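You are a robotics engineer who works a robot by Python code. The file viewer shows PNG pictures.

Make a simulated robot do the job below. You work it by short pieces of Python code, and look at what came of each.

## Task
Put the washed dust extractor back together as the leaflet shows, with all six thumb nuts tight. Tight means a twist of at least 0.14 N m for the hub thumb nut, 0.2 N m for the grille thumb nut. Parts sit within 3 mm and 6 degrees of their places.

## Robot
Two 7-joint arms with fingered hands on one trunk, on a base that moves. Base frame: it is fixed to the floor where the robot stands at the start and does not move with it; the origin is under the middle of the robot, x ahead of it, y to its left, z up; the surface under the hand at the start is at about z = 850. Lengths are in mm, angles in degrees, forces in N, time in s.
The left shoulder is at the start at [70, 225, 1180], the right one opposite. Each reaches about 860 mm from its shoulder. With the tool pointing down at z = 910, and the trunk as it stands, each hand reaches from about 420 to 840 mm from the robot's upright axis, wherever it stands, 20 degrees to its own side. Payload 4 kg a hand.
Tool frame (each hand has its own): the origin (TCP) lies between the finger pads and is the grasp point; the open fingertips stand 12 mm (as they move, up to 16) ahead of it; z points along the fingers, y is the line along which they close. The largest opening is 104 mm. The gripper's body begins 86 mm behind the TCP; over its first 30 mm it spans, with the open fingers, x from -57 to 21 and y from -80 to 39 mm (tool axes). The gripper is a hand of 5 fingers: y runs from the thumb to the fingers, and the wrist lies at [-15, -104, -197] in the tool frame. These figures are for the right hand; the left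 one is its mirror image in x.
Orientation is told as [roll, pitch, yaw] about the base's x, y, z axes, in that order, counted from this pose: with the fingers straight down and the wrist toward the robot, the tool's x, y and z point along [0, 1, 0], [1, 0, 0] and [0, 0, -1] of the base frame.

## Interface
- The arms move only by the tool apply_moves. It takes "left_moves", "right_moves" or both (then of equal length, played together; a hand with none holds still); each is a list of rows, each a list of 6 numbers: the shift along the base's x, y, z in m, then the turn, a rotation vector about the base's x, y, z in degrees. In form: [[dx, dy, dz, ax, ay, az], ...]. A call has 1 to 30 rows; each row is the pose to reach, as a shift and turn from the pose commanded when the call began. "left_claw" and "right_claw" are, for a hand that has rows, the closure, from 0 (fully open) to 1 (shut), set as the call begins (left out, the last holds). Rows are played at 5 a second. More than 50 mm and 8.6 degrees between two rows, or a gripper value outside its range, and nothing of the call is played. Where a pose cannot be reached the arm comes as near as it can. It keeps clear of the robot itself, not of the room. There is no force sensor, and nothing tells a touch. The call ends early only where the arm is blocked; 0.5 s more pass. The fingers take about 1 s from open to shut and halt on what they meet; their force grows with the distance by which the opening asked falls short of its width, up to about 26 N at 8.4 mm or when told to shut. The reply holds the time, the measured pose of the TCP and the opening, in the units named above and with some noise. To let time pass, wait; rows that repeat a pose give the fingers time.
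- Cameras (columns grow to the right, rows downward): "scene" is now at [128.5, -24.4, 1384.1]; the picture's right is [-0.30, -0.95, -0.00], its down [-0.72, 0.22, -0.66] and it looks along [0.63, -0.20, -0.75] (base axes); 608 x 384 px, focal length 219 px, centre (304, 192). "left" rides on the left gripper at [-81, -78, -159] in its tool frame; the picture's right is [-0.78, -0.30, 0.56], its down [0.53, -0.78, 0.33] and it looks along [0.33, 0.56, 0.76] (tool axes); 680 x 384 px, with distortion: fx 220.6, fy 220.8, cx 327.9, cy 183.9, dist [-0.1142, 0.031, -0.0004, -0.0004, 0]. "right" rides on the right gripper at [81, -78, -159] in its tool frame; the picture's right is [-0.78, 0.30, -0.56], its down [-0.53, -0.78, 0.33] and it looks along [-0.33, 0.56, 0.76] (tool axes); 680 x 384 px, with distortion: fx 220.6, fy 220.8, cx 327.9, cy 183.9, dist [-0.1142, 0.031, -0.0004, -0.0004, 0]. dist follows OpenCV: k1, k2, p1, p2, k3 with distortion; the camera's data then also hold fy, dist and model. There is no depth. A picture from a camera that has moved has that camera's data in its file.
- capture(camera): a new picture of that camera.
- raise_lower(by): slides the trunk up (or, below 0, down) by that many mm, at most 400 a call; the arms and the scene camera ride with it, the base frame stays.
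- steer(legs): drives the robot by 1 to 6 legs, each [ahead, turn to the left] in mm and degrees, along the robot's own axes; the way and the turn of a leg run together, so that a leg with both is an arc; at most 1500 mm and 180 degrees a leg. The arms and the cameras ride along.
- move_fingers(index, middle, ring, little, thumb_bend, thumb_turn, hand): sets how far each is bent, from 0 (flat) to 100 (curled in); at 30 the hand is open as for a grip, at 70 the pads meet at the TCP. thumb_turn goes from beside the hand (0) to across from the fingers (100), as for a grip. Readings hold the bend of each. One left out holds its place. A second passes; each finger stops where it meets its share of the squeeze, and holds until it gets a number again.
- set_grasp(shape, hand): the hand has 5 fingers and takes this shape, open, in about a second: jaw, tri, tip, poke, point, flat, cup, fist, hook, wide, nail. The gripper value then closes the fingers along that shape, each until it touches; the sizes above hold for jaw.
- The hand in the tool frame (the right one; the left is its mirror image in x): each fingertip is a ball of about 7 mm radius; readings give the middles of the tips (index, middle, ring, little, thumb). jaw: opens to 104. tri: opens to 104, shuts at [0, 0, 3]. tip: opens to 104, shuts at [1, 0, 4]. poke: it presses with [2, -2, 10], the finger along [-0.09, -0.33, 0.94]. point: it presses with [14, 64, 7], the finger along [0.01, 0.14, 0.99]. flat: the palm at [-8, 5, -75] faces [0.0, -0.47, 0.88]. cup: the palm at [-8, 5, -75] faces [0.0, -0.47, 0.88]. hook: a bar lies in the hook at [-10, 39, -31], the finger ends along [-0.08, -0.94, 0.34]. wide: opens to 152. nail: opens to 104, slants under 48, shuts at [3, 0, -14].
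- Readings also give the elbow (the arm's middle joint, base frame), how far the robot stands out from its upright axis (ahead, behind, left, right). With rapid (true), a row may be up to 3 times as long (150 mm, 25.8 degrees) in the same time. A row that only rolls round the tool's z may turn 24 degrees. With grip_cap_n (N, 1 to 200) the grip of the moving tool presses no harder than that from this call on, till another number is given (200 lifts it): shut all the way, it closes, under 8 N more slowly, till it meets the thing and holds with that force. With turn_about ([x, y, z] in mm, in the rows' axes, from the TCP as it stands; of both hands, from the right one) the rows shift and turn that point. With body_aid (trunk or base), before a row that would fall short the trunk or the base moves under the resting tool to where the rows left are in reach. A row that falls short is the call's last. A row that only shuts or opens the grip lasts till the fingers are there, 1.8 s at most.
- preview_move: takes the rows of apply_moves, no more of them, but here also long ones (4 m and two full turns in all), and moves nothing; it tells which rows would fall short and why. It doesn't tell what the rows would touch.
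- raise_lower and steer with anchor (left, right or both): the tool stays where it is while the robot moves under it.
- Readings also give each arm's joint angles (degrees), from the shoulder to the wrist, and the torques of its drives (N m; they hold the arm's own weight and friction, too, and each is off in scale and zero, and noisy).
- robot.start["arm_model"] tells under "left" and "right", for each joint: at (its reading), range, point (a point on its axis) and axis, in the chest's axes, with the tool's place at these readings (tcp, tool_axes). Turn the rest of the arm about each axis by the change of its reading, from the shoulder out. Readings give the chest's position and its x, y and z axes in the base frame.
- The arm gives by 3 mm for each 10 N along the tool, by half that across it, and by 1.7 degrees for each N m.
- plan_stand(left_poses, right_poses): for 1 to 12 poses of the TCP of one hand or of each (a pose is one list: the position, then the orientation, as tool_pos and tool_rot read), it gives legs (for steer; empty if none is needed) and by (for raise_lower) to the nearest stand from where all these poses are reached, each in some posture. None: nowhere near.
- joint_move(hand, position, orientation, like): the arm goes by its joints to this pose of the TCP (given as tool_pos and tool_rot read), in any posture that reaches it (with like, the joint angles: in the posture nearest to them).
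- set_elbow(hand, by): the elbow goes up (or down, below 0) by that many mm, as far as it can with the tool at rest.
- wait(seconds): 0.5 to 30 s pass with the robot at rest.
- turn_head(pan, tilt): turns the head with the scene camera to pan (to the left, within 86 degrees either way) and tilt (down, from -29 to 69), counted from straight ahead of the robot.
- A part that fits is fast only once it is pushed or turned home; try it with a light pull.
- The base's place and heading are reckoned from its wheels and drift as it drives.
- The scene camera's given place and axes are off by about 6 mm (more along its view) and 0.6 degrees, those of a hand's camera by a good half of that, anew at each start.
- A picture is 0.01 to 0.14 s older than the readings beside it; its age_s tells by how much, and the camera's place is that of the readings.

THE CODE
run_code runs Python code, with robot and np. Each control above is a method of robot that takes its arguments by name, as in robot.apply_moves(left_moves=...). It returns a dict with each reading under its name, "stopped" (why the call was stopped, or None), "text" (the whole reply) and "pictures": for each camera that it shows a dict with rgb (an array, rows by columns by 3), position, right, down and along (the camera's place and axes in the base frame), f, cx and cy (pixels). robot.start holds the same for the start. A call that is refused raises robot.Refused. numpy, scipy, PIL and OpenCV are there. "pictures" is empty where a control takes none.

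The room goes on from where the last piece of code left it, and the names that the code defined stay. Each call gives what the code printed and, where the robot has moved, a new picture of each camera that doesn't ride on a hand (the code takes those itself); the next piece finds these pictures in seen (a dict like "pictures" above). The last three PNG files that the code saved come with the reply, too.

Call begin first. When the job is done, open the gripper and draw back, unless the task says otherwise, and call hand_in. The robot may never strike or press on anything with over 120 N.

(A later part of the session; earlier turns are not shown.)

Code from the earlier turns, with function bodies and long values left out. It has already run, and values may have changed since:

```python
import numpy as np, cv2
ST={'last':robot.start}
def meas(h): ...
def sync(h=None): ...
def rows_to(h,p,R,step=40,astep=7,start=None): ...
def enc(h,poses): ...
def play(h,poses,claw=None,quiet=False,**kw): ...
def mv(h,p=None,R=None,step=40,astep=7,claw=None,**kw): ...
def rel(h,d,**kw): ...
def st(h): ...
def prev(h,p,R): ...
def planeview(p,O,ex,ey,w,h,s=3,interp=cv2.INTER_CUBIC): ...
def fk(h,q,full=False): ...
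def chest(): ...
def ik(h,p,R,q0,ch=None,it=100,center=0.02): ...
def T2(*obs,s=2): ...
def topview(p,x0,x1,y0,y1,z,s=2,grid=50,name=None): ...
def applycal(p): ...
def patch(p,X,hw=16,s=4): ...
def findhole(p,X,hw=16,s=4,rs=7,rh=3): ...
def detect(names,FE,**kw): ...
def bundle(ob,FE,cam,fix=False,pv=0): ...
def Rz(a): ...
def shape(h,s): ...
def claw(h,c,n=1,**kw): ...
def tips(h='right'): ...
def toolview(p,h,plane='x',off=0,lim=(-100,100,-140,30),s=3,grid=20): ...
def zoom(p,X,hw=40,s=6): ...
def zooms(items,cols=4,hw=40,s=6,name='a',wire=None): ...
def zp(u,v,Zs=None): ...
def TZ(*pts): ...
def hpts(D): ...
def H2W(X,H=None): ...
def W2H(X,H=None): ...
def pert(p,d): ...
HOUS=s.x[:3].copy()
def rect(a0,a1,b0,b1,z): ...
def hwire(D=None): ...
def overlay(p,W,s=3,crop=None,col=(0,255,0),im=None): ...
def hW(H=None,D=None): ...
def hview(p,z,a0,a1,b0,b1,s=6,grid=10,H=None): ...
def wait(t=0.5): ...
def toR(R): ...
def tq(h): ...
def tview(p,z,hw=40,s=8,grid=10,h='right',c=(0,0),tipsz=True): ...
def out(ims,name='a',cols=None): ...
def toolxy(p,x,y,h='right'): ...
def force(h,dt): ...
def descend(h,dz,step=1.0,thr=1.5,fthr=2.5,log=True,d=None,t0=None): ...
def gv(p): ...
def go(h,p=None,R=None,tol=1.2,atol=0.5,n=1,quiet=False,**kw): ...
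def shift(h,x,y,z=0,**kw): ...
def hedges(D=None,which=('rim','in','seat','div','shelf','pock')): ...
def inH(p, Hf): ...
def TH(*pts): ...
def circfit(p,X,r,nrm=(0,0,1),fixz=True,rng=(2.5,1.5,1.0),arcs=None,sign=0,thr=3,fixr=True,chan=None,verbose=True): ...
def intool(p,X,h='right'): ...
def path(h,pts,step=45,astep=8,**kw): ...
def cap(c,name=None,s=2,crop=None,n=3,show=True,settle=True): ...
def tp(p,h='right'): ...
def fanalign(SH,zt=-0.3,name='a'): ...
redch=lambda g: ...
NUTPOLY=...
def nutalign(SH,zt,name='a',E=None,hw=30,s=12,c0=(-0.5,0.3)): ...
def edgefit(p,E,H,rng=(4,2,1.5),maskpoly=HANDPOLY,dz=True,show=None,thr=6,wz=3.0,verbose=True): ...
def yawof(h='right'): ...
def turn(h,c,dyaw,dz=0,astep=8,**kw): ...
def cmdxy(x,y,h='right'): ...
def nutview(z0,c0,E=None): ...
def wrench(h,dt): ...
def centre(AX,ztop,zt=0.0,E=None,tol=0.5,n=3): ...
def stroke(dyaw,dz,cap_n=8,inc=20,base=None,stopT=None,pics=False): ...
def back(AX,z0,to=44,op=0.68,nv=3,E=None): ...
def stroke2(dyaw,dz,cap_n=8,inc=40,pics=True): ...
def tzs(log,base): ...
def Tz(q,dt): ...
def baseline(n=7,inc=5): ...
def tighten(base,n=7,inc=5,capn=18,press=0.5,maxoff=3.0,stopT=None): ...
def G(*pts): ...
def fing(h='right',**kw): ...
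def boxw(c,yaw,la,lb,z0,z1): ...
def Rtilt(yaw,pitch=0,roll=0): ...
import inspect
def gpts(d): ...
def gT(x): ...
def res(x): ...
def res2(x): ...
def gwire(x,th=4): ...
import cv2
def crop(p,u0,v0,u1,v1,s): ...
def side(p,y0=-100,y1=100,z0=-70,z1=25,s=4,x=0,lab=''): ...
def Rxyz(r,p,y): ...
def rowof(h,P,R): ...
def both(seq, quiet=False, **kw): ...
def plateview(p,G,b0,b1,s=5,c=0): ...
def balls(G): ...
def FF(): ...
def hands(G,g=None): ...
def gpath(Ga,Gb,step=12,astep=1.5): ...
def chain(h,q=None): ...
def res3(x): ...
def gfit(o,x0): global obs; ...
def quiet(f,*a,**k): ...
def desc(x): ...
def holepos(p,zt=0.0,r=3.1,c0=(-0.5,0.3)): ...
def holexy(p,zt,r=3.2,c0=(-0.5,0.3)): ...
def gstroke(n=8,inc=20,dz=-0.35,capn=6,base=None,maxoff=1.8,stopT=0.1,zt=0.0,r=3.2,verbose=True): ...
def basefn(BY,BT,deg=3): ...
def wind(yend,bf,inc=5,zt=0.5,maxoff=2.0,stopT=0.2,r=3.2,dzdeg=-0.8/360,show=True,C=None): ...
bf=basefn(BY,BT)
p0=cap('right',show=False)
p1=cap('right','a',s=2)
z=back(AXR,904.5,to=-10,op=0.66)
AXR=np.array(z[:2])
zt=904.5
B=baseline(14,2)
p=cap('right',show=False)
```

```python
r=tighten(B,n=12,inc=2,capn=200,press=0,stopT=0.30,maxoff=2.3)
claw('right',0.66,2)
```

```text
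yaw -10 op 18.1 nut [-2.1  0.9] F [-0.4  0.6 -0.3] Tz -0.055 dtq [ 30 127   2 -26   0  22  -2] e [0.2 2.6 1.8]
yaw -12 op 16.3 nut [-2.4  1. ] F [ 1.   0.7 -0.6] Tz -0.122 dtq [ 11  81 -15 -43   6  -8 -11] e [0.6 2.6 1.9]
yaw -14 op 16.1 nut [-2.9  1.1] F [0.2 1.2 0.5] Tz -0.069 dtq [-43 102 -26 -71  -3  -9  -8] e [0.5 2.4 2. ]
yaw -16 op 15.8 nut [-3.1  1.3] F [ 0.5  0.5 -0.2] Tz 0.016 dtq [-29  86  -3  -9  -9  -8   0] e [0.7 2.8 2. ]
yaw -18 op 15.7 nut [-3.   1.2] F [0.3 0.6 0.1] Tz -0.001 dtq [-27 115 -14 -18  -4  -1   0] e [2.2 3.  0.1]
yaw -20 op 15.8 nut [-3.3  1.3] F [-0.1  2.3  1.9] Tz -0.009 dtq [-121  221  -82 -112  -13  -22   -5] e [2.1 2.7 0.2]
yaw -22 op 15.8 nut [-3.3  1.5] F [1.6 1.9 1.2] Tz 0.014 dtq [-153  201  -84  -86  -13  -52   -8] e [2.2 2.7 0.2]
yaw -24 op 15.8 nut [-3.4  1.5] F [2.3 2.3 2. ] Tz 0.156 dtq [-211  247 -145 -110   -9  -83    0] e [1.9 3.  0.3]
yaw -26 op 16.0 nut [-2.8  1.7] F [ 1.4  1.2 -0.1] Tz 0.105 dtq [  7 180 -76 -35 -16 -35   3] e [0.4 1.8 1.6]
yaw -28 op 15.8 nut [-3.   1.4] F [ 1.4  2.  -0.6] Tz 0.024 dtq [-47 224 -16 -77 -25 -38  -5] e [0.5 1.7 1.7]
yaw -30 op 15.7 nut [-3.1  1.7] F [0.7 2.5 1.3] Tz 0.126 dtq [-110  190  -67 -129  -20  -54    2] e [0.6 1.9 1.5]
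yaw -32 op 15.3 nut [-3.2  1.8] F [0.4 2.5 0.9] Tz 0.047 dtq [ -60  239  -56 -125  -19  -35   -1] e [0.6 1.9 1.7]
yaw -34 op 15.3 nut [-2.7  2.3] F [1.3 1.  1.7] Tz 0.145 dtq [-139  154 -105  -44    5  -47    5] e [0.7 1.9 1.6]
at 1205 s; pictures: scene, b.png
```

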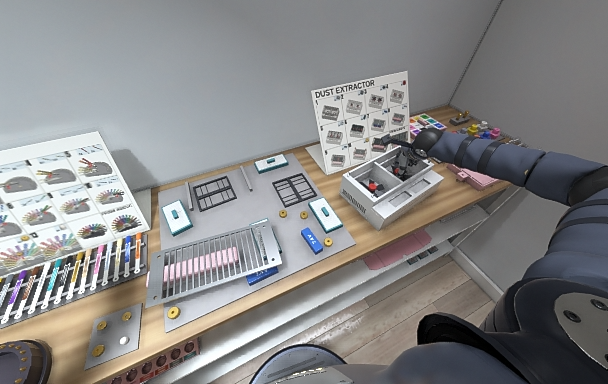

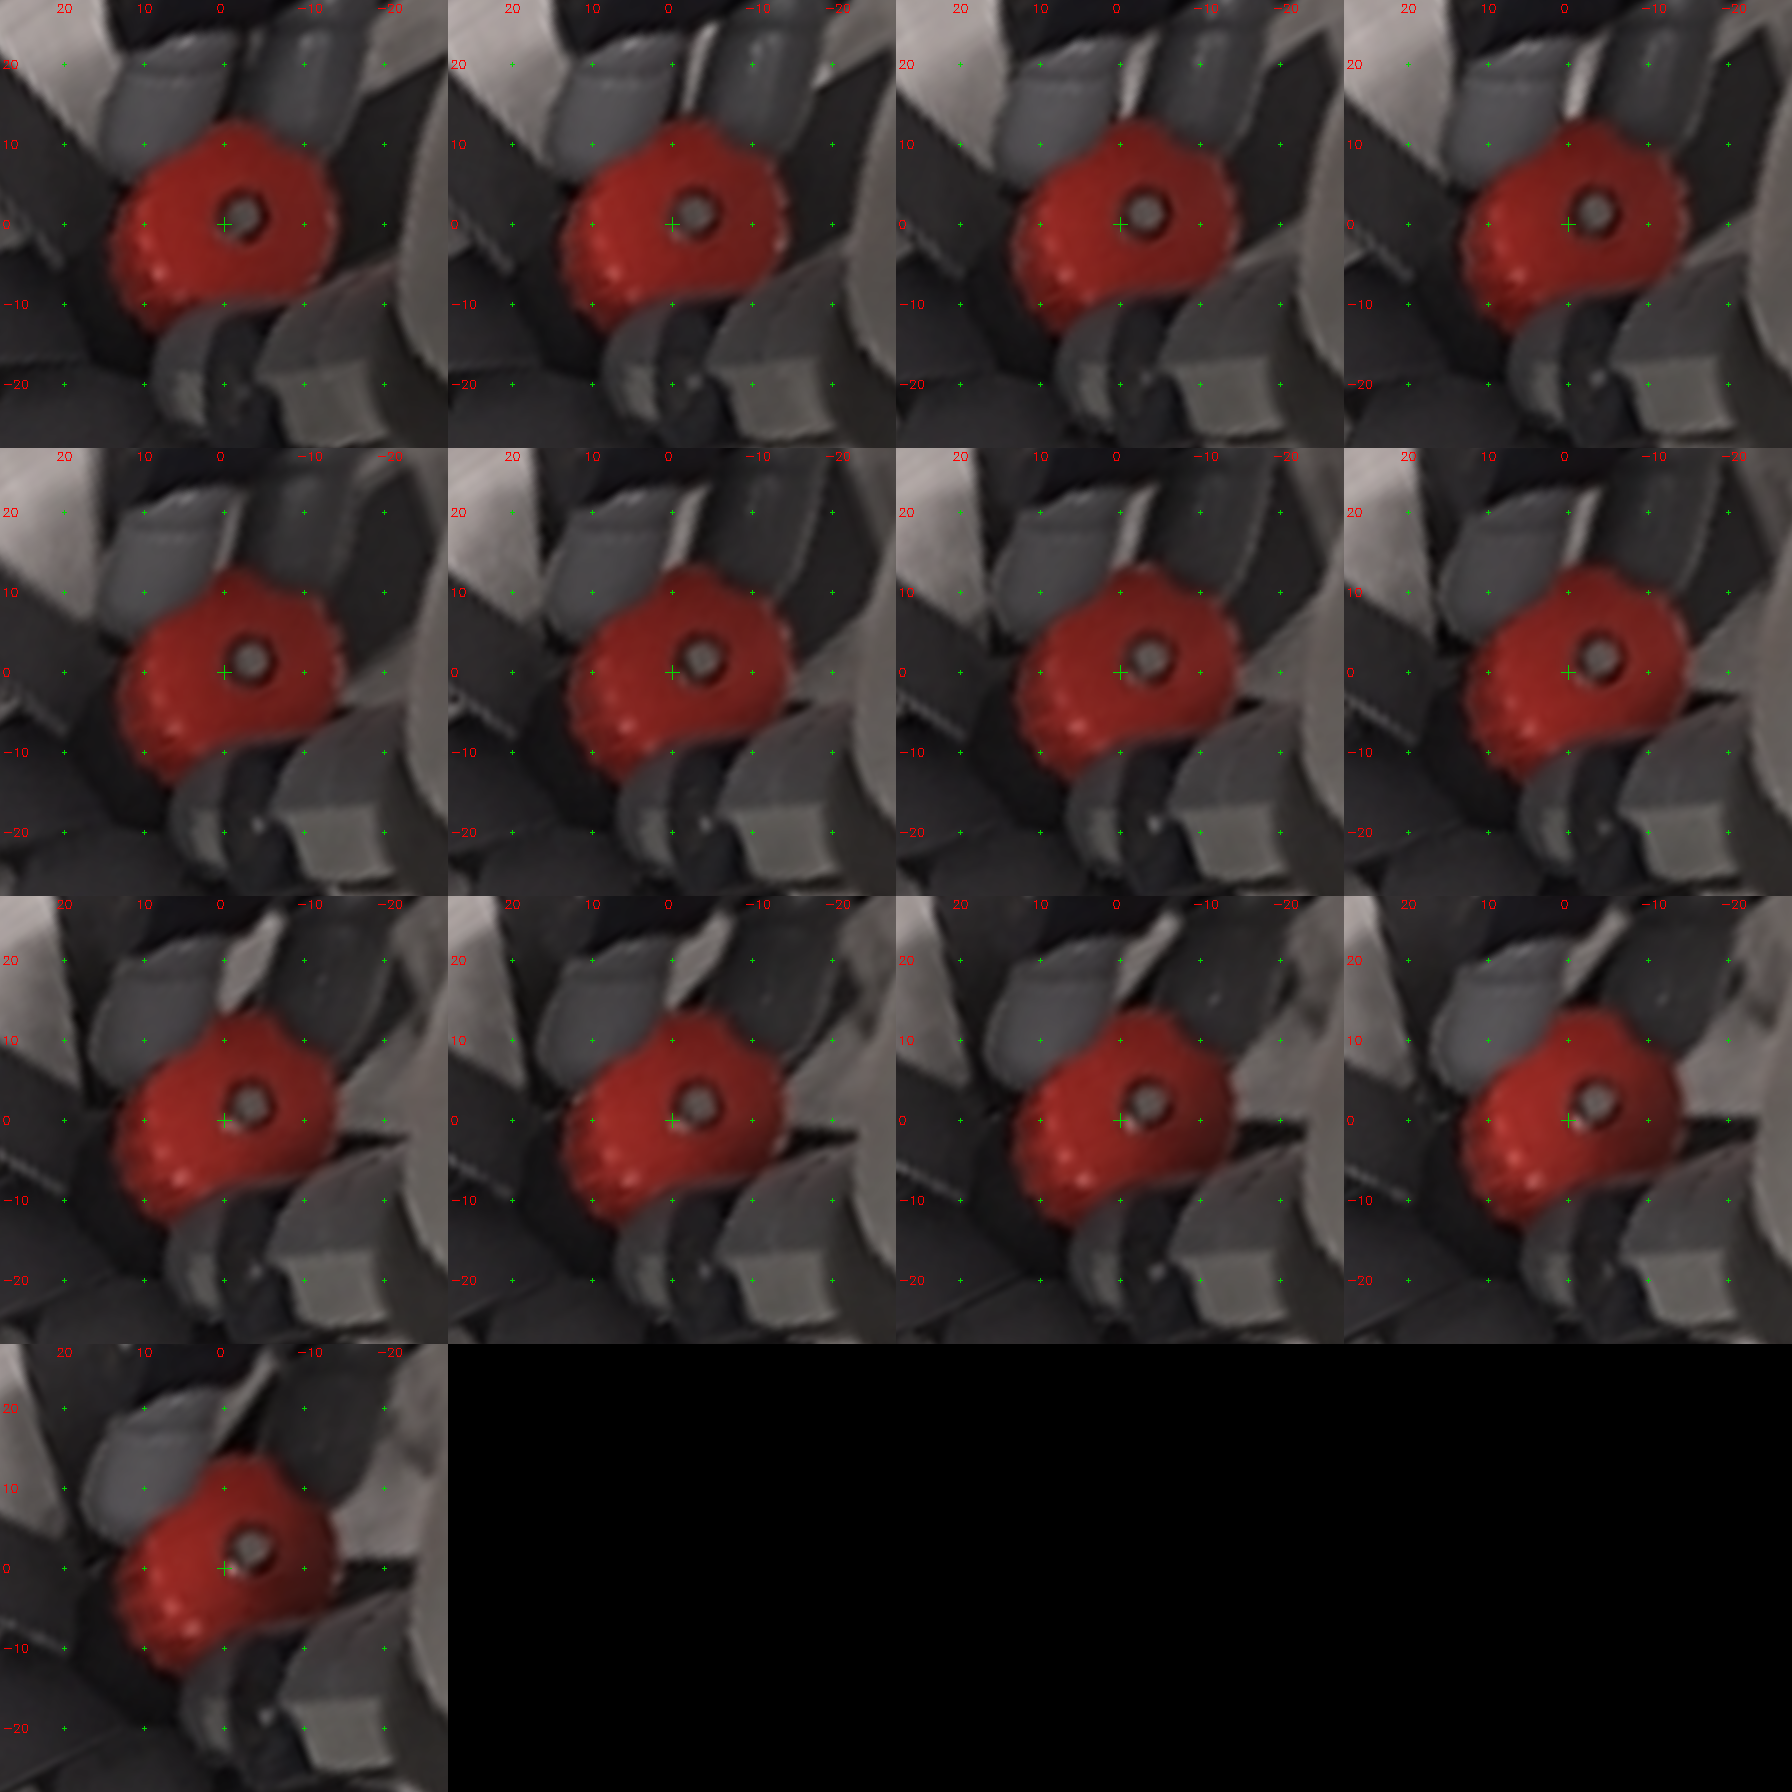

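```python
def tighten2(B,n=20,inc=2,capn=200,maxoff=2.5,stopT=0.3,zt=1.0,r=3.2,show=True):
    claw('right',1.0,5,grip_cap_n=capn)
    C=cmdxy(-0.5,-0.9); ims=[];Ts=[];why=None;x0=None;y0=yawof('right');ims=[]
    for i in range(n+1):
        if i: rr=turn('right',C,-inc,0)
        t=np.array(tq('right')); y=yawof('right')
        W=Tz(ST['last']['right_joint angles'],t-B(y)); Ts.append(float(W[-1]))
        p=cap('right',show=False,settle=False,n=1); xl=holexy(p,zt,r)
        if x0 is None: x0=xl
        tp_=ST['last']['right_fingertips']
        print('%4d op%.1f (%.1f,%.1f) T %.2f j7 %.2f F'%(y,ST['last']['right_opening'],xl[0],xl[1],Ts[-1],(t-B(y))[6]),np.round(W[:3],1),'x',[tp_[k][0] for k in (0,1,4)])
        ims.append(tview(p,tp(p)[2]+zt,hw=25,s=4,tipsz=False))
        if np.hypot(*(xl-x0))>maxoff: why='drift';break
        if len(Ts)>2 and np.mean(Ts[-3:])>stopT: why='torque';break
    print(why)
    if show:
        k=max(1,int(np.ceil(len(ims)/8))); out(ims[::-1][::k][::-1],'w',cols=8)
    return why,Ts
def baseline2(span=40,inc=4):
    C=cmdxy(-0.5,-0.9); y0=yawof('right')
    turn('right',C,6); turn('right',C,-6)
    Y=[];T=[]
    for i in range(int(span/inc)+1):
        if i: turn('right',C,-inc)
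        Y.append(yawof('right'));T.append(np.array(tq('right')))
    turn('right',C,y0+6-yawof('right')); turn('right',C,-6)
    return basefn(np.array(Y),np.array(T),deg=1)
turn('right',cmdxy(-0.5,-0.9),5-yawof('right'))
centre(AXR,904.5,0.5)
Bf=baseline2(44,4)
centre(AXR,904.5,0.5)
p=cap('right',show=False); print('hole in tool',holexy(p,0.5))
why,Ts=tighten2(Bf,n=22,stopT=0.28,zt=0.5,maxoff=2.3)
claw('right',0.66,2)
```

```text
centred [-0.8 -0.   0.5] [ 664.8 -559.    17.4    2.9]
centred [-0.8  0.1  0.3] [ 665.2 -558.9   17.5    1.7]
hole in tool [-1.1 -0.5]
   5 op15.0 (-1.1,0.3) T 0.08 j7 0.08 F [ 0.9 -0.5 -0.6] x [8.8, -9.0, -0.1]
   3 op15.7 (-0.1,0.3) T 0.04 j7 0.06 F [ 0.4 -0.6 -0.7] x [9.2, -8.0, -0.1]
   1 op15.8 (-0.4,0.3) T 0.10 j7 0.12 F [-0.  -1.  -0.4] x [9.2, -8.1, -1.0]
   0 op16.0 (-1.4,0.5) T -0.02 j7 -0.01 F [0.  0.2 0.5] x [9.2, -9.3, -2.4]
  -2 op15.0 (-1.8,0.8) T 0.13 j7 0.06 F [ 0.5  1.3 -0.3] x [8.1, -12.1, -2.2]
  -4 op14.5 (-1.5,0.6) T 0.15 j7 0.08 F [-1.2  2.2  0.1] x [8.1, -12.1, -2.2]
  -6 op14.4 (-1.8,0.8) T 0.18 j7 0.14 F [ 0.6  0.3 -0.6] x [7.8, -12.1, -3.5]
  -8 op14.6 (-1.5,0.6) T 0.18 j7 0.11 F [ 0.5  1.3 -0.6] x [7.8, -12.1, -3.5]
 -10 op13.7 (0.4,0.9) T 0.07 j7 0.11 F [-1.3 -0.5 -0.1] x [8.5, -12.0, -1.8]
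 -12 op13.1 (1.4,1.2) T 0.11 j7 0.19 F [-2.  -2.   0.7] x [11.0, -12.1, -1.8]
drift
at 1231 s; pictures: scene, w.png
```

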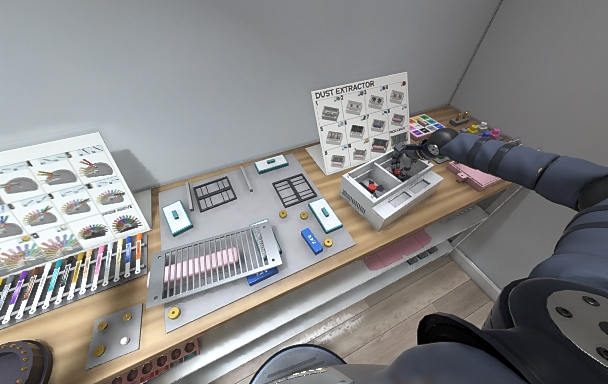

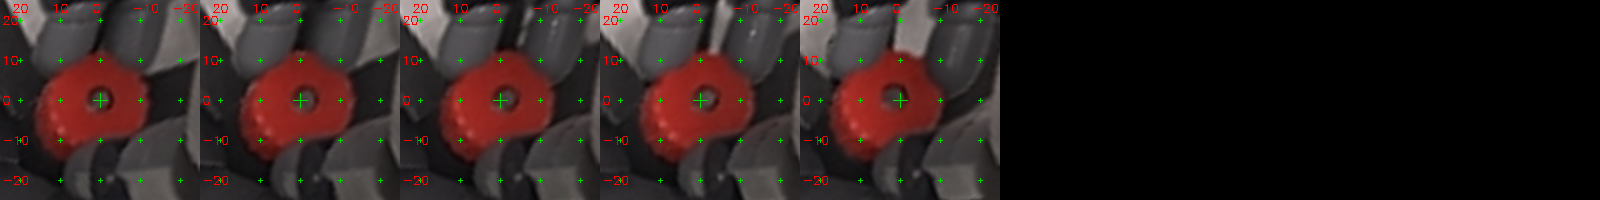

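```python
def tighten3(B,n=24,inc=1,capn=200,maxoff=2.5,stopT=0.3,zt=1.0,r=3.2,hold=3,show=True,c=(-0.5,-0.9),close=True):
    if close: claw('right',1.0,8,grip_cap_n=capn)
    C=cmdxy(*c); ims=[];Ts=[];why=None;x0=None
    for i in range(n+1):
        if i: rr=turn('right',C,-inc,0)
        ts=[np.array(tq('right'))]
        for k in range(hold-1):
            quiet(wait,0.5); ts.append(np.array(tq('right')))
        t=np.mean(ts,0); y=yawof('right')
        W=Tz(ST['last']['right_joint angles'],t-B(y)); Ts.append(float(W[-1]))
        p=cap('right',show=False,settle=False,n=1); xl=holexy(p,zt,r)
        if x0 is None: x0=xl
        tp_=ST['last']['right_fingertips']
        print('%4d op%.1f (%.1f,%.1f) T %.2f j7'%(y,ST['last']['right_opening'],xl[0],xl[1],Ts[-1]),[round(float((u-B(y))[6]),2) for u in ts],'F',np.round(W[:3],1),'x',[tp_[k][0] for k in (0,1,4)])
        ims.append(tview(p,tp(p)[2]+zt,hw=25,s=4,tipsz=False))
        if np.hypot(*(xl-x0))>maxoff: why='drift';break
        if len(Ts)>2 and np.mean(Ts[-3:])>stopT: why='torque';break
    print(why)
    if show:
        k=max(1,int(np.ceil(len(ims)/8))); out(ims[::-1][::k][::-1],'w',cols=8)
    return why,Ts
turn('right',cmdxy(-0.5,-0.9),11-yawof('right')); turn('right',cmdxy(-0.5,-0.9),-6)
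centre(AXR,904.5,1.5)
shift('right',1.0,0,0)
p=cap('right',show=False); print('hole in tool',holexy(p,1.5))
why,Ts=tighten3(Bf,n=20,inc=1.5,stopT=0.28,zt=1.5,maxoff=2.5,hold=2,c=(-1.5,-0.5))
claw('right',0.66,2)
```

```text
centred [-0.7 -0.   1.5] [ 665.8 -559.2   17.5    1.7]
right t 1236.4 pos [ 684.4 -620.2  906.9] rot [-0.1  0.2  4.8] err [0.3 2.6 2.9] aerr [-0.1  0.2 -0.2] open 34.4 q [ 73.  75. -90.  78.  91. -36.  -3.]
hole in tool [-1.1 -0.3]
   5 op14.7 (-1.5,2.5) T -0.02 j7 [0.03, 0.01] F [-1.5 -0.6  0.2] x [8.5, -9.1, 0.1]
   3 op13.9 (-1.1,2.3) T 0.02 j7 [0.02, 0.08] F [-1.3 -0.7  1.5] x [8.5, -8.2, -0.2]
   2 op13.8 (-1.2,2.2) T 0.03 j7 [0.08, 0.08] F [-1.  -1.4  1. ] x [8.5, -8.2, -0.7]
   0 op14.4 (-3.1,2.7) T 0.17 j7 [0.18, 0.11] F [-2.7  0.4  0.5] x [8.7, -11.3, -1.7]
   0 op14.4 (-3.0,2.6) T 0.19 j7 [0.16, 0.11] F [-2.8  1.5  0.5] x [8.7, -11.3, -1.7]
  -2 op14.4 (-3.0,2.6) T 0.23 j7 [0.18, 0.13] F [-2.7  1.8  0.3] x [8.8, -11.3, -1.7]
  -3 op14.4 (-2.8,2.6) T 0.22 j7 [0.16, 0.13] F [-2.7  2.   0.1] x [7.1, -11.3, -1.7]
  -5 op14.4 (-2.7,2.6) T 0.22 j7 [0.16, 0.12] F [-2.6  2.5  0.3] x [7.8, -11.3, -1.7]
  -6 op13.9 (-2.7,2.7) T 0.19 j7 [0.13, 0.18] F [-2.   1.   0.5] x [8.4, -11.3, -1.7]
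  -8 op13.8 (-2.7,2.7) T 0.25 j7 [0.18, 0.15] F [-0.7  1.9  0.2] x [8.4, -11.3, -1.7]
  -9 op13.9 (-2.2,2.1) T 0.29 j7 [0.22, 0.23] F [-0.4  0.5  0.4] x [8.1, -10.5, -1.7]
 -11 op14.0 (-1.6,2.1) T 0.23 j7 [0.23, 0.2] F [-0.2 -1.4  2.6] x [8.4, -9.5, -0.8]
 -13 op9.7 (-1.7,1.0) T -0.01 j7 [-0.11, -0.03] F [ 2.8 -0.5  3.2] x [6.7, -10.2, 10.9]
 -14 op9.1 (-1.4,1.2) T -0.01 j7 [-0.08, -0.06] F [ 2.5 -0.6  4. ] x [6.7, -8.6, 10.9]
 -16 op9.1 (1.1,1.2) T 0.00 j7 [-0.07, -0.1] F [ 3.  -0.7  5. ] x [6.7, -8.6, 10.9]
drift
at 1256 s; pictures: scene, w.png
```

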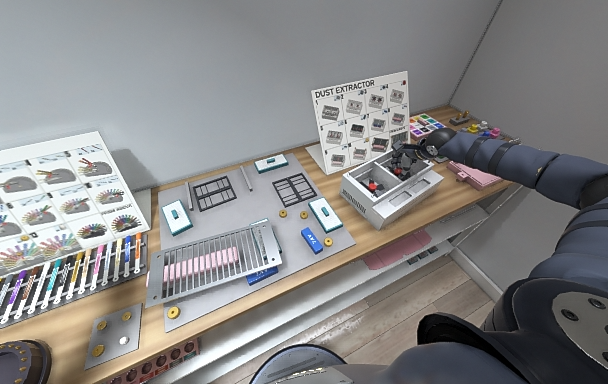

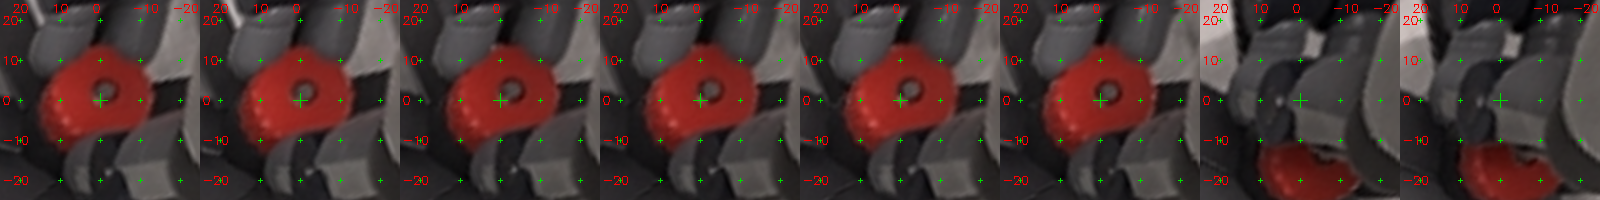

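```python
p1=cap('right','a',s=2)
out([tview(p1,906,hw=40,s=8)],'b')
```

```text
at 1257 s; pictures: scene, a.png, b.png
```

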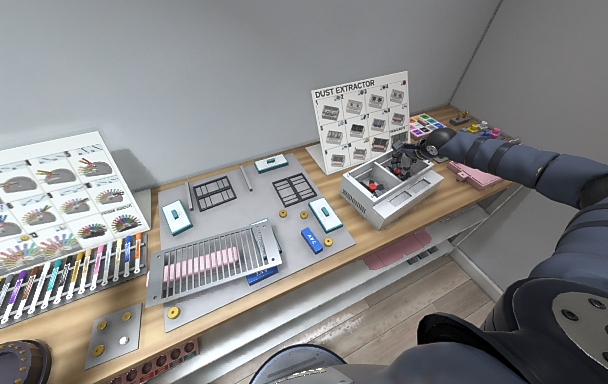

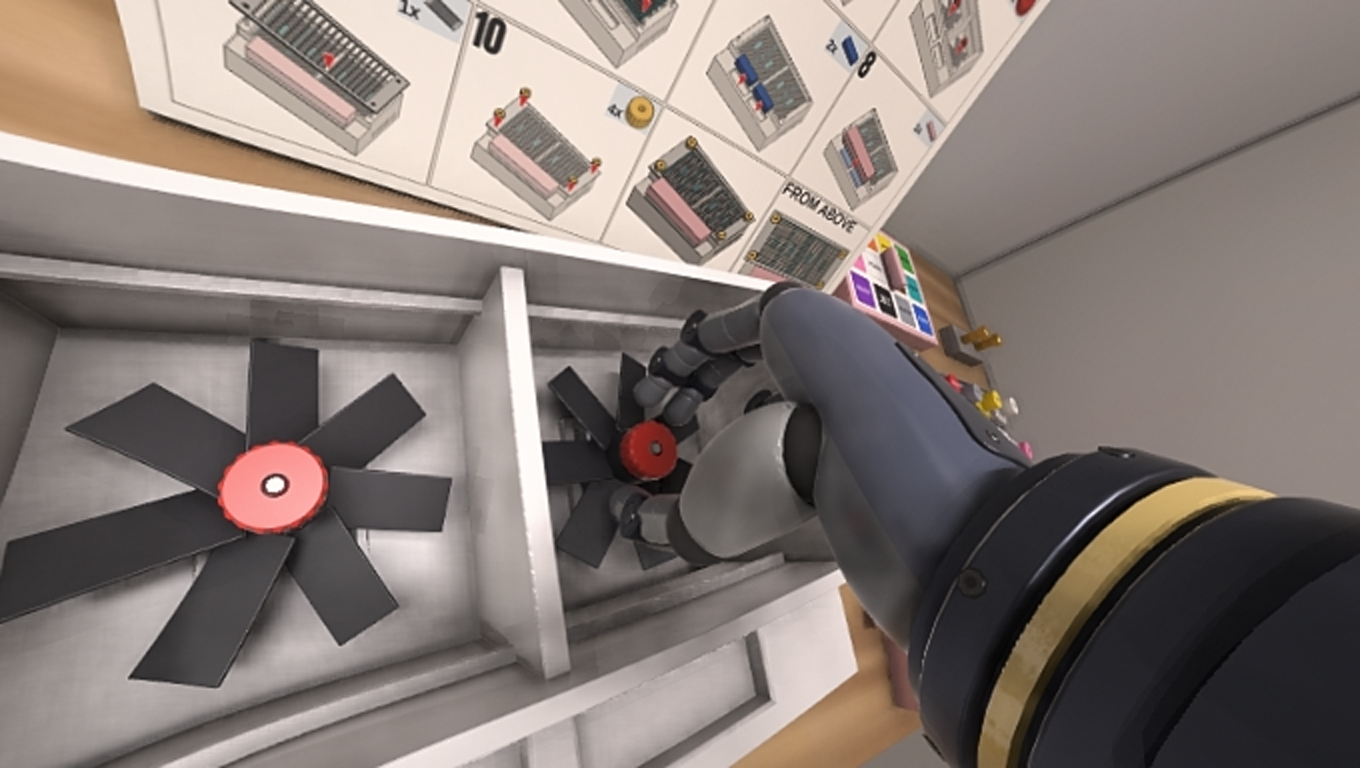

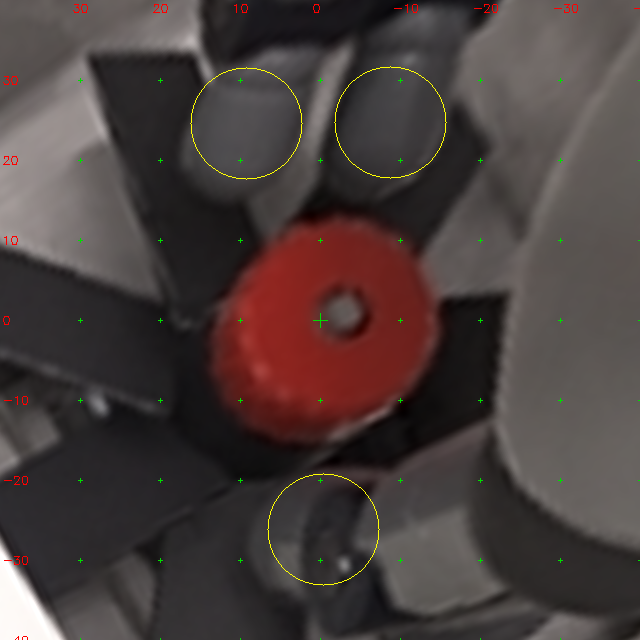

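```python
rel('right',[0,0,6],step=3)
turn('right',cmdxy(-0.5,-0.9),-110-yawof('right'))
z=back(AXR,904.5,to=40,op=0.64)
rel('right',[0,0,70])
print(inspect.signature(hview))
ims=[];PV=[]
for (a,b,yaw) in [(60,-170,17),(110,-110,17),(40,-40,-20),(90,-20,17)]:
    W=H2W((a,b,1000))
    quiet(mv,'right',[W[0],W[1],1000 if a<100 else 1020],Rtilt(yaw)) if a<=60 else None
    if a>60: continue
    p=cap('right',show=False); p['Hf']=quiet(edgefit,p,hedges(),HOUS,maskpoly=NUTPOLY); PV.append(p)
print([np.round(p['Hf'],1) for p in PV])
out([cv2.resize(p['rgb'],None,fx=2,fy=2,interpolation=cv2.INTER_CUBIC) for p in PV],'b',cols=1)
```

```text
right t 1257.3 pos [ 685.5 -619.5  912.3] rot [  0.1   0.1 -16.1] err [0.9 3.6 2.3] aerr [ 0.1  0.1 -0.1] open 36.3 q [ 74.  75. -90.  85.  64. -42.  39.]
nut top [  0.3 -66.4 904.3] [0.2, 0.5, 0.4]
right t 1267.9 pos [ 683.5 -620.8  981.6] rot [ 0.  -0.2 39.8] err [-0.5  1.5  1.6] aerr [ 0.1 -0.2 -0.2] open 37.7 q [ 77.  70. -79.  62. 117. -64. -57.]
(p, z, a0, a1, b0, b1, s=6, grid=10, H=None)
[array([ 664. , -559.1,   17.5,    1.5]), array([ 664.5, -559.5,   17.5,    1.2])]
at 1272 s; pictures: scene, a.png, b.png
```

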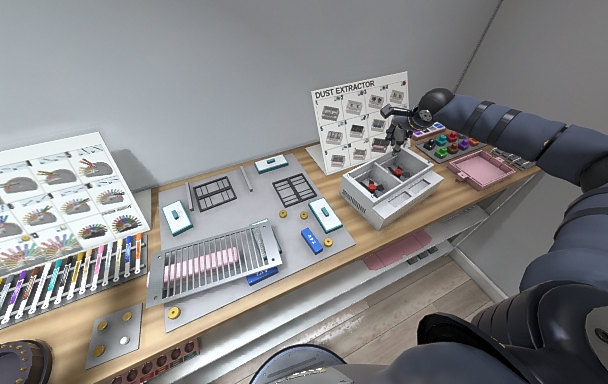

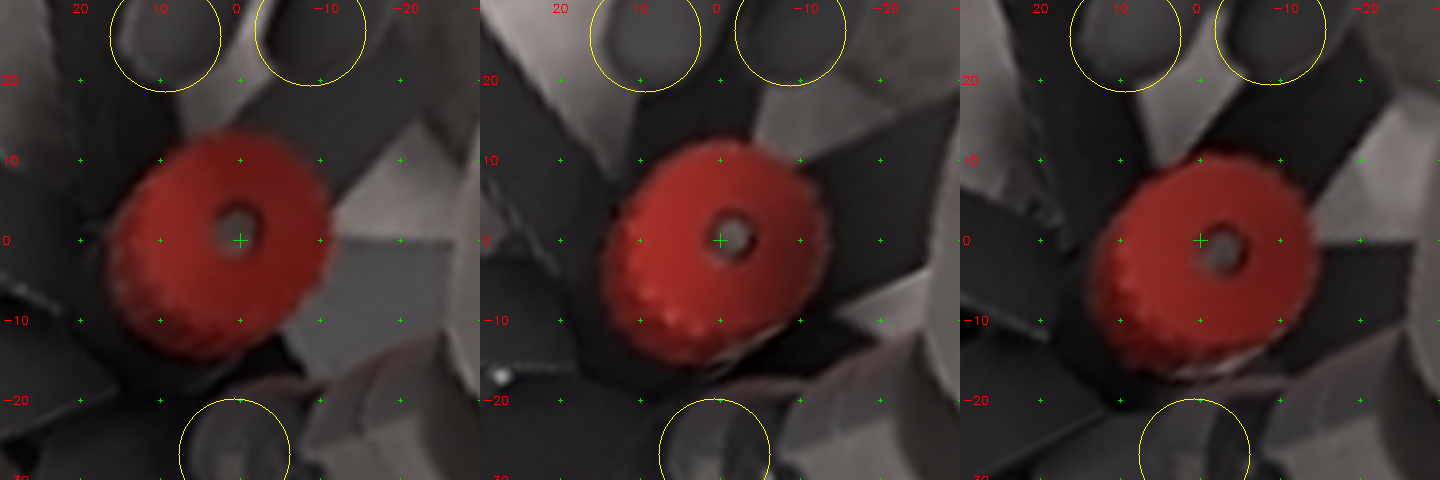

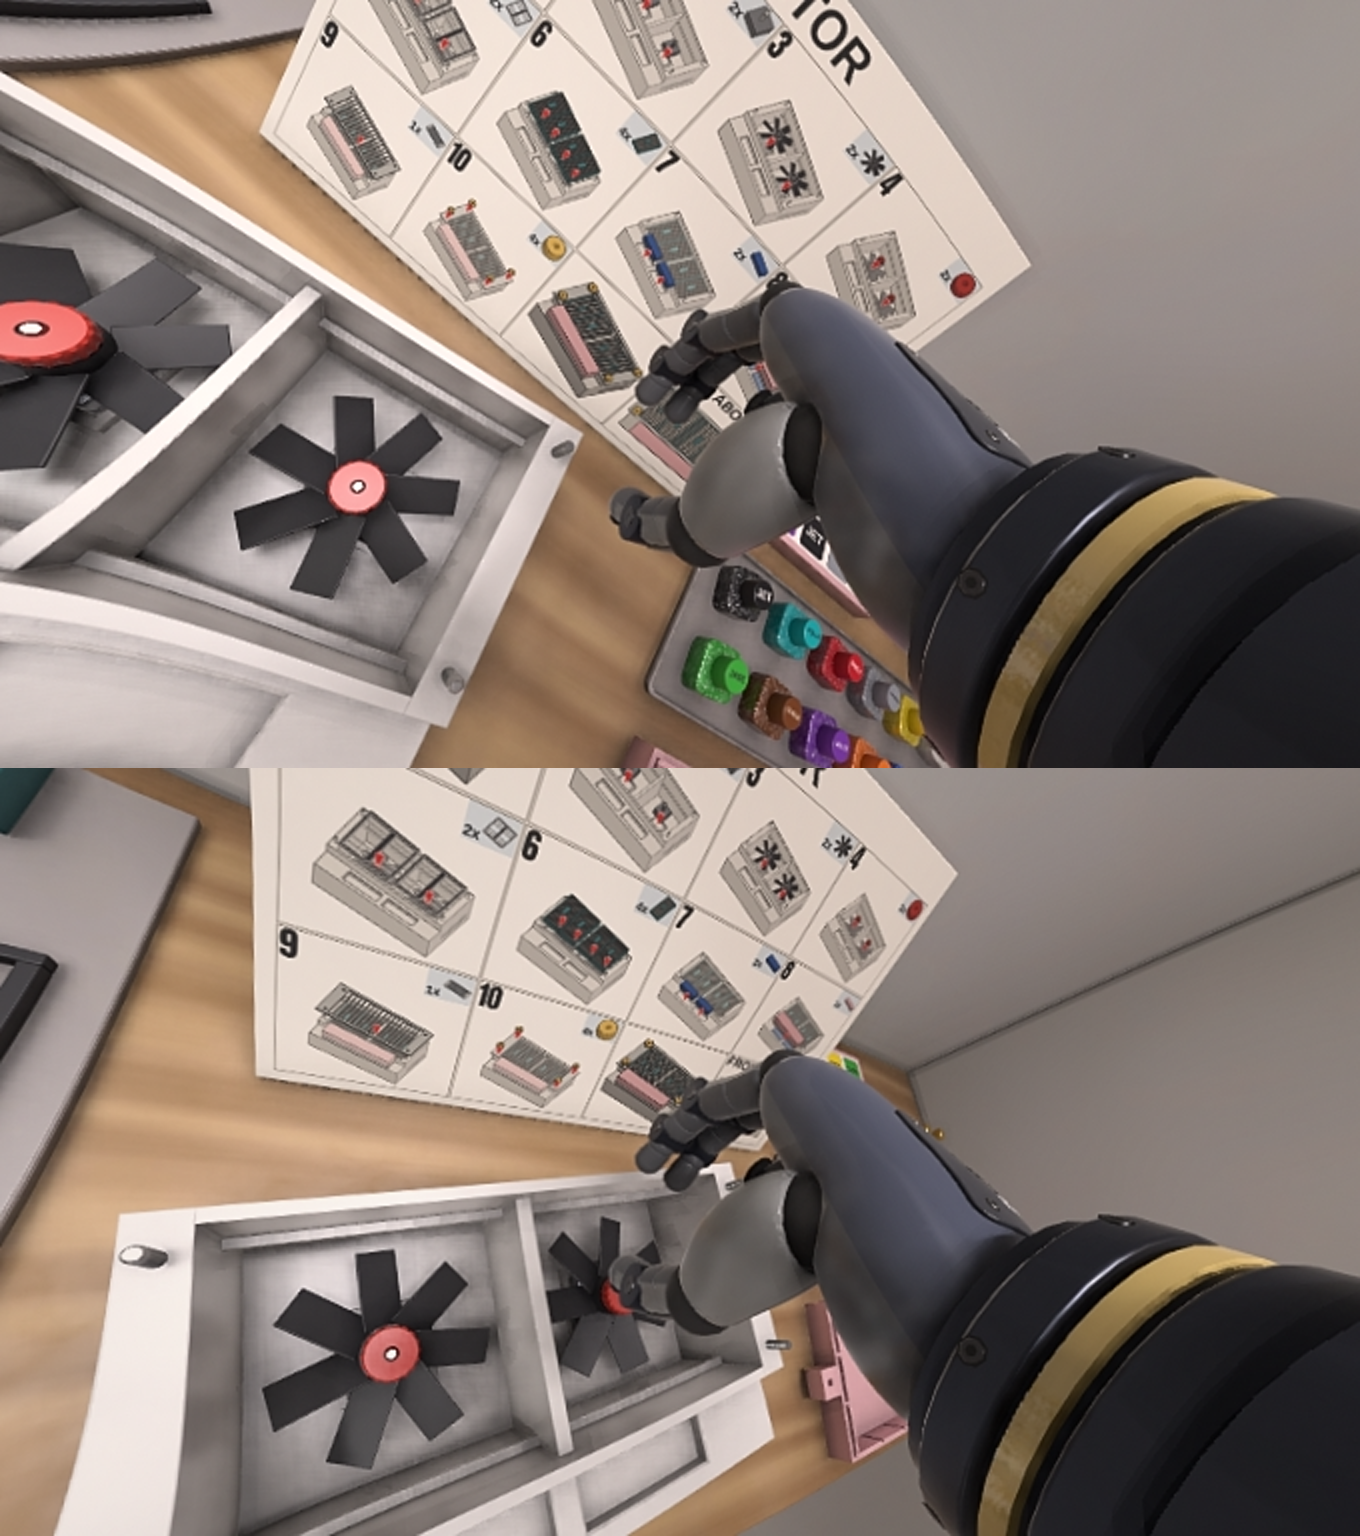

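```python
AXR=np.array([0.3,-66.5])
W=H2W((AXR[0],AXR[1],1000))
mv('right',[W[0],W[1],990],Rtilt(11))
mv('right',[W[0],W[1],925],Rtilt(11))
turn('right',cmdxy(-0.5,-0.9),-6)
centre(AXR,904.5,-8)
centre(AXR,904.5,1.0)
Bf=baseline2(32,4)
centre(AXR,904.5,1.3)
shift('right',0.8,0,0)
p=cap('right',show=False); print('hole in tool',holexy(p,1.5)); fan0=tview(p,893,hw=60,s=4)
why,Ts=tighten3(Bf,n=9,inc=1.5,stopT=0.23,zt=1.5,maxoff=2.5,hold=2,c=(-1.5,-0.5))
claw('right',0.66,2)
```

```text
right t 1273.4 pos [ 678.9 -613.7  989.7] rot [ 0.  -0.1 12.4] err [-5.9  9.1 -0.3] aerr [ 0.  -0.1  1.4] open 37.7 q [ 84.  78. -90.  81.  98. -48. -13.]
right t 1274.2 pos [ 679.1 -614.9  924.5] rot [ 0.1  0.  12.2] err [-5.7  7.9 -0.5] aerr [0.1 0.  1.2] open 37.7 q [ 76.  76. -91.  78. 100. -39. -16.]
centred [-1.4  0.6 -8. ] [ 664.6 -559.2   17.3    2.3]
centred [-1.1  0.4  1.5] [ 664.2 -559.1   17.5    2. ]
centred [-0.6  0.5  1.9] [ 663.9 -558.7   17.4    2.8]
right t 1288.7 pos [ 682.3 -620.1  904.1] rot [ 0.1 -0.1  6.4] err [-7.6  8.5 -0.9] aerr [ 0.1 -0.1  1.4] open 37.7 q [ 72.  74. -89.  77.  94. -36.  -7.]
hole in tool [-2.7  1.4]
   5 op15.7 (-2.6,1.4) T -0.01 j7 [-0.01, -0.0] F [ 0.4  0.4 -1. ] x [9.2, -9.3, -0.2]
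   3 op15.7 (-2.9,1.6) T -0.00 j7 [-0.01, -0.02] F [ 0.1  0.8 -0.6] x [9.2, -9.3, -0.2]
   2 op15.7 (-3.2,1.4) T 0.01 j7 [0.01, -0.0] F [-0.1  0.5 -0.5] x [8.9, -9.3, -1.1]
   0 op15.7 (-3.3,1.5) T 0.01 j7 [0.02, -0.02] F [-0.3  0.7 -0.2] x [8.9, -9.3, -1.1]
   0 op14.6 (-4.3,2.1) T 0.04 j7 [0.05, 0.01] F [-0.7  0.8  0. ] x [8.9, -9.6, -1.8]
  -2 op13.6 (-3.4,1.8) T 0.07 j7 [0.01, -0.01] F [ 1.6  1.5 -0.2] x [9.2, -9.6, -1.8]
  -3 op13.9 (-3.4,1.8) T 0.10 j7 [-0.02, 0.01] F [ 1.5  2.5 -0.3] x [9.2, -9.6, -1.8]
  -5 op13.2 (-3.1,1.6) T 0.21 j7 [0.18, 0.17] F [ 0.7  0.2 -2. ] x [9.2, -6.8, -1.2]
  -6 op13.8 (-3.6,2.1) T 0.22 j7 [0.21, 0.25] F [-1.  -0.  -1.8] x [9.2, -14.1, -1.2]
  -8 op13.1 (-3.0,2.2) T 0.28 j7 [0.26, 0.27] F [-1.6  0.3 -1.7] x [9.7, -11.1, -1.2]
torque
at 1305 s; pictures: scene, w.png
```

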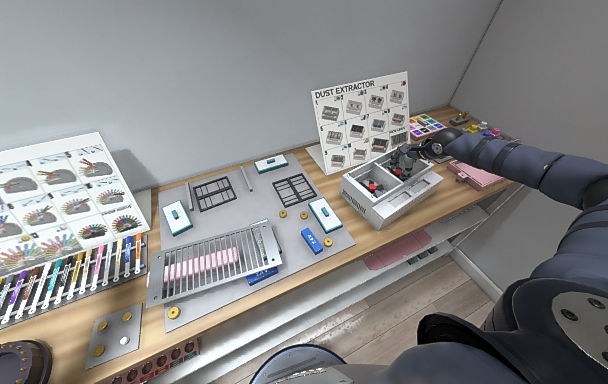

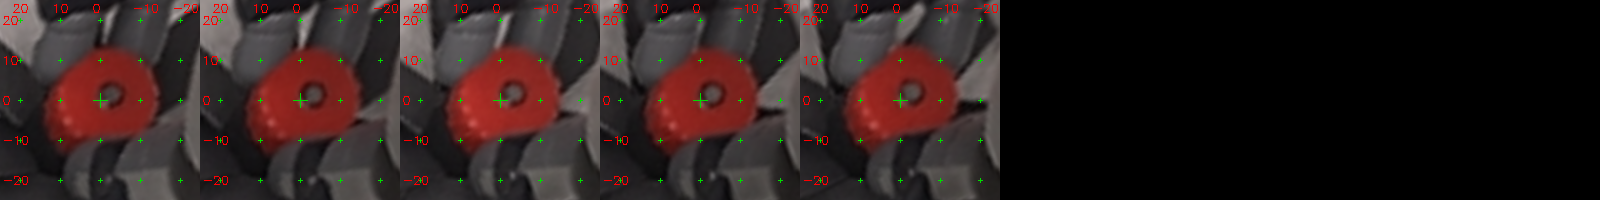

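```python
sync('right')
p=cap('right',show=False); print(holexy(p,1.5))
rel('right',[0,0,12],step=6)
rel('right',[0,0,100])
mv('right',[720,-350,1010],Rtilt(8))
mv('right',[800,-30,990],Rtilt(8))
mv('right',[830,-60,930],Rtilt(8))
pa=cap('right','a',s=2)
out([topview(pa,730,900,-70,110,867,s=5,grid=10)],'b')
```

```text
[-1.8  0.8]
right t 1306.1 pos [ 683.4 -621.5  918.8] rot [ 0.1 -0.2 -7.3] err [ 0.5 -0.3  1.3] aerr [0. 0. 0.] open 36.6 q [ 74.  76. -90.  83.  74. -39.  22.]
right t 1307.3 pos [ 682.7 -620.1 1017. ] rot [ 0.1 -0.2 -7.3] err [-0.2  1.1 -0.5] aerr [0. 0. 0.] open 36.6 q [ 82.  79. -82.  87.  77. -54.  19.]
right t 1309.3 pos [ 721.3 -351.2 1009. ] rot [-0.3  0.2  7.9] err [ 1.3 -1.2 -1. ] aerr [-0.3  0.2 -0.1] open 36.6 q [ 80.  54. -80. 101.  61. -64.  42.]
right t 1311.7 pos [799.6 -28.8 989.7] rot [-0.3  0.2  7.9] err [-0.4  1.2 -0.3] aerr [-0.3  0.2 -0.1] open 36.6 q [ 83.  -1. -84.  57.  51. -68.  54.]
right t 1312.8 pos [828.4 -57.1 929.4] rot [-0.3  0.2  8. ] err [-1.6  2.9 -0.6] aerr [-0.3  0.2  0. ] open 36.6 q [ 77.  -1. -84.  47.  50. -59.  48.]
at 1313 s; pictures: scene, a.png, b.png
```

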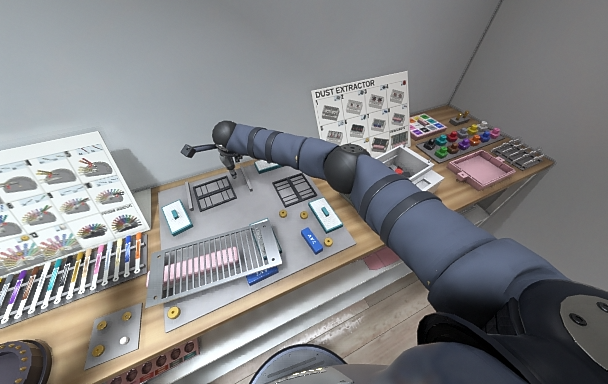

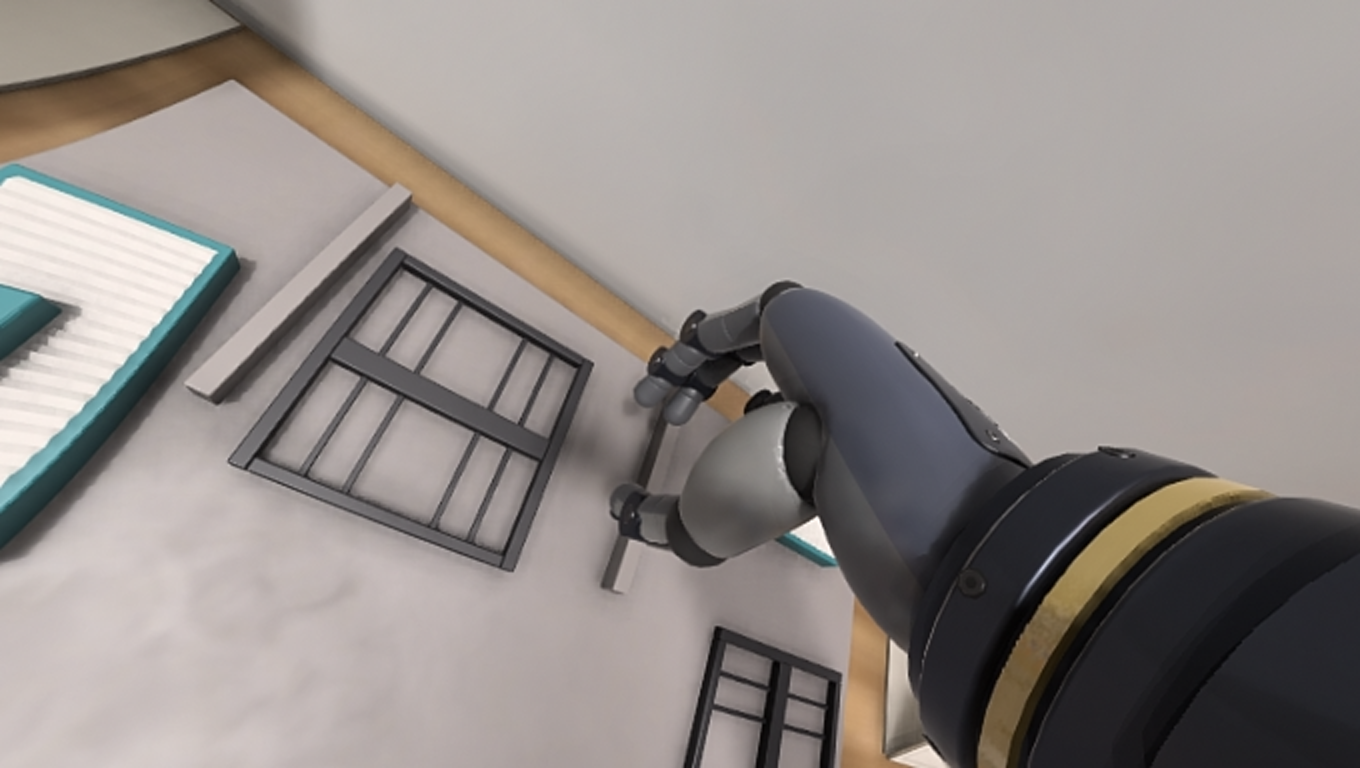

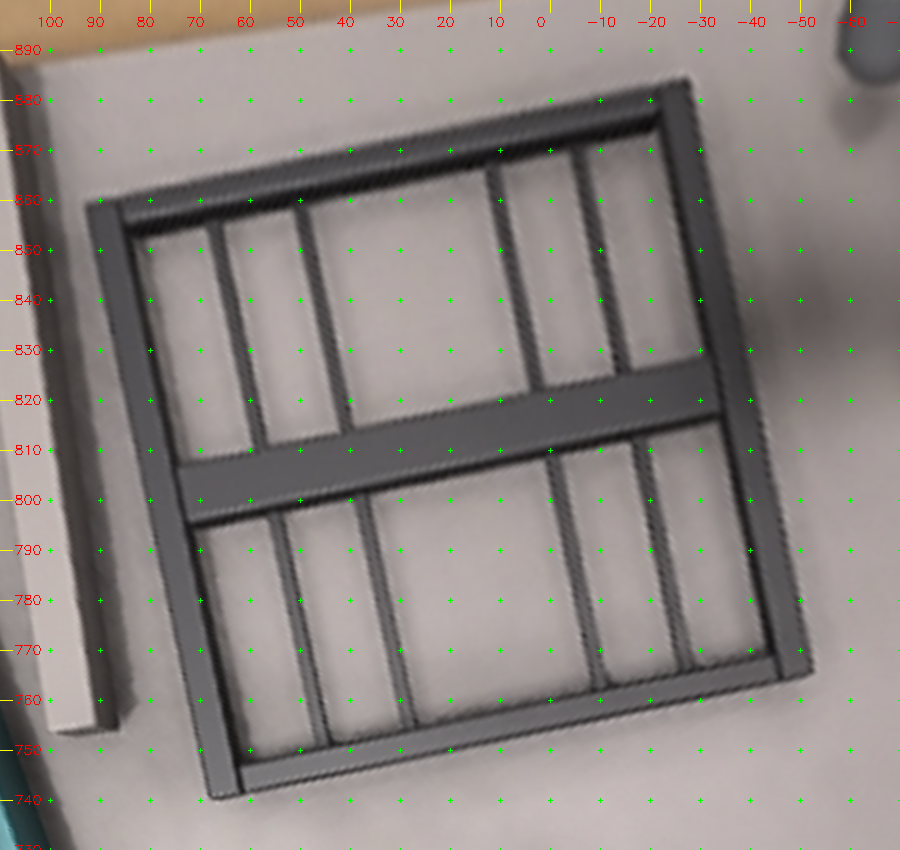

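```python
print(prev('right',[812.4,20.1,870],Rtilt(11.8))['text'])
claw('right',0.72,2,grip_cap_n=5)
go('right',[812.4,20.1,900],Rtilt(11.8))
go('right',[812.4,20.1,882],Rtilt(11.8))
p=cap('right',show=False)
out([tview(p,867,hw=70,s=6)],'b')
```

```text
every row is in reach
right fingertips at the last pose, as now bent (base frame): [[836.0, 35.0, 865.0], [839.0, 17.0, 866.0], [812.0, -5.0, 925.0], [813.0, -16.0, 932.0], [788.0, 16.0, 866.0]]
every row is in reach
right fingertips at the last pose, as now bent (base frame): [[836.0, 35.0, 865.0], [839.0, 17.0, 866.0], [812.0, -5.0, 925.0], [813.0, -16.0, 932.0], [788.0, 16.0, 866.0]]
right t 1316.8 pos [812.2  20.5 899.6] rot [ 0.1  0.2 11.8] err [-0.2  0.4 -0.4] aerr [ 0.1  0.2 -0. ] open 28.1 q [ 74. -14. -83.  32.  48. -54.  44.]
right t 1318.3 pos [812.2  19.4 881.7] rot [ 0.2  0.2 11.8] err [-0.2 -0.7 -0.3] aerr [ 0.2  0.2 -0. ] open 28.1 q [ 73. -16. -83.  29.  48. -52.  43.]
at 1319 s; pictures: scene, b.png
```

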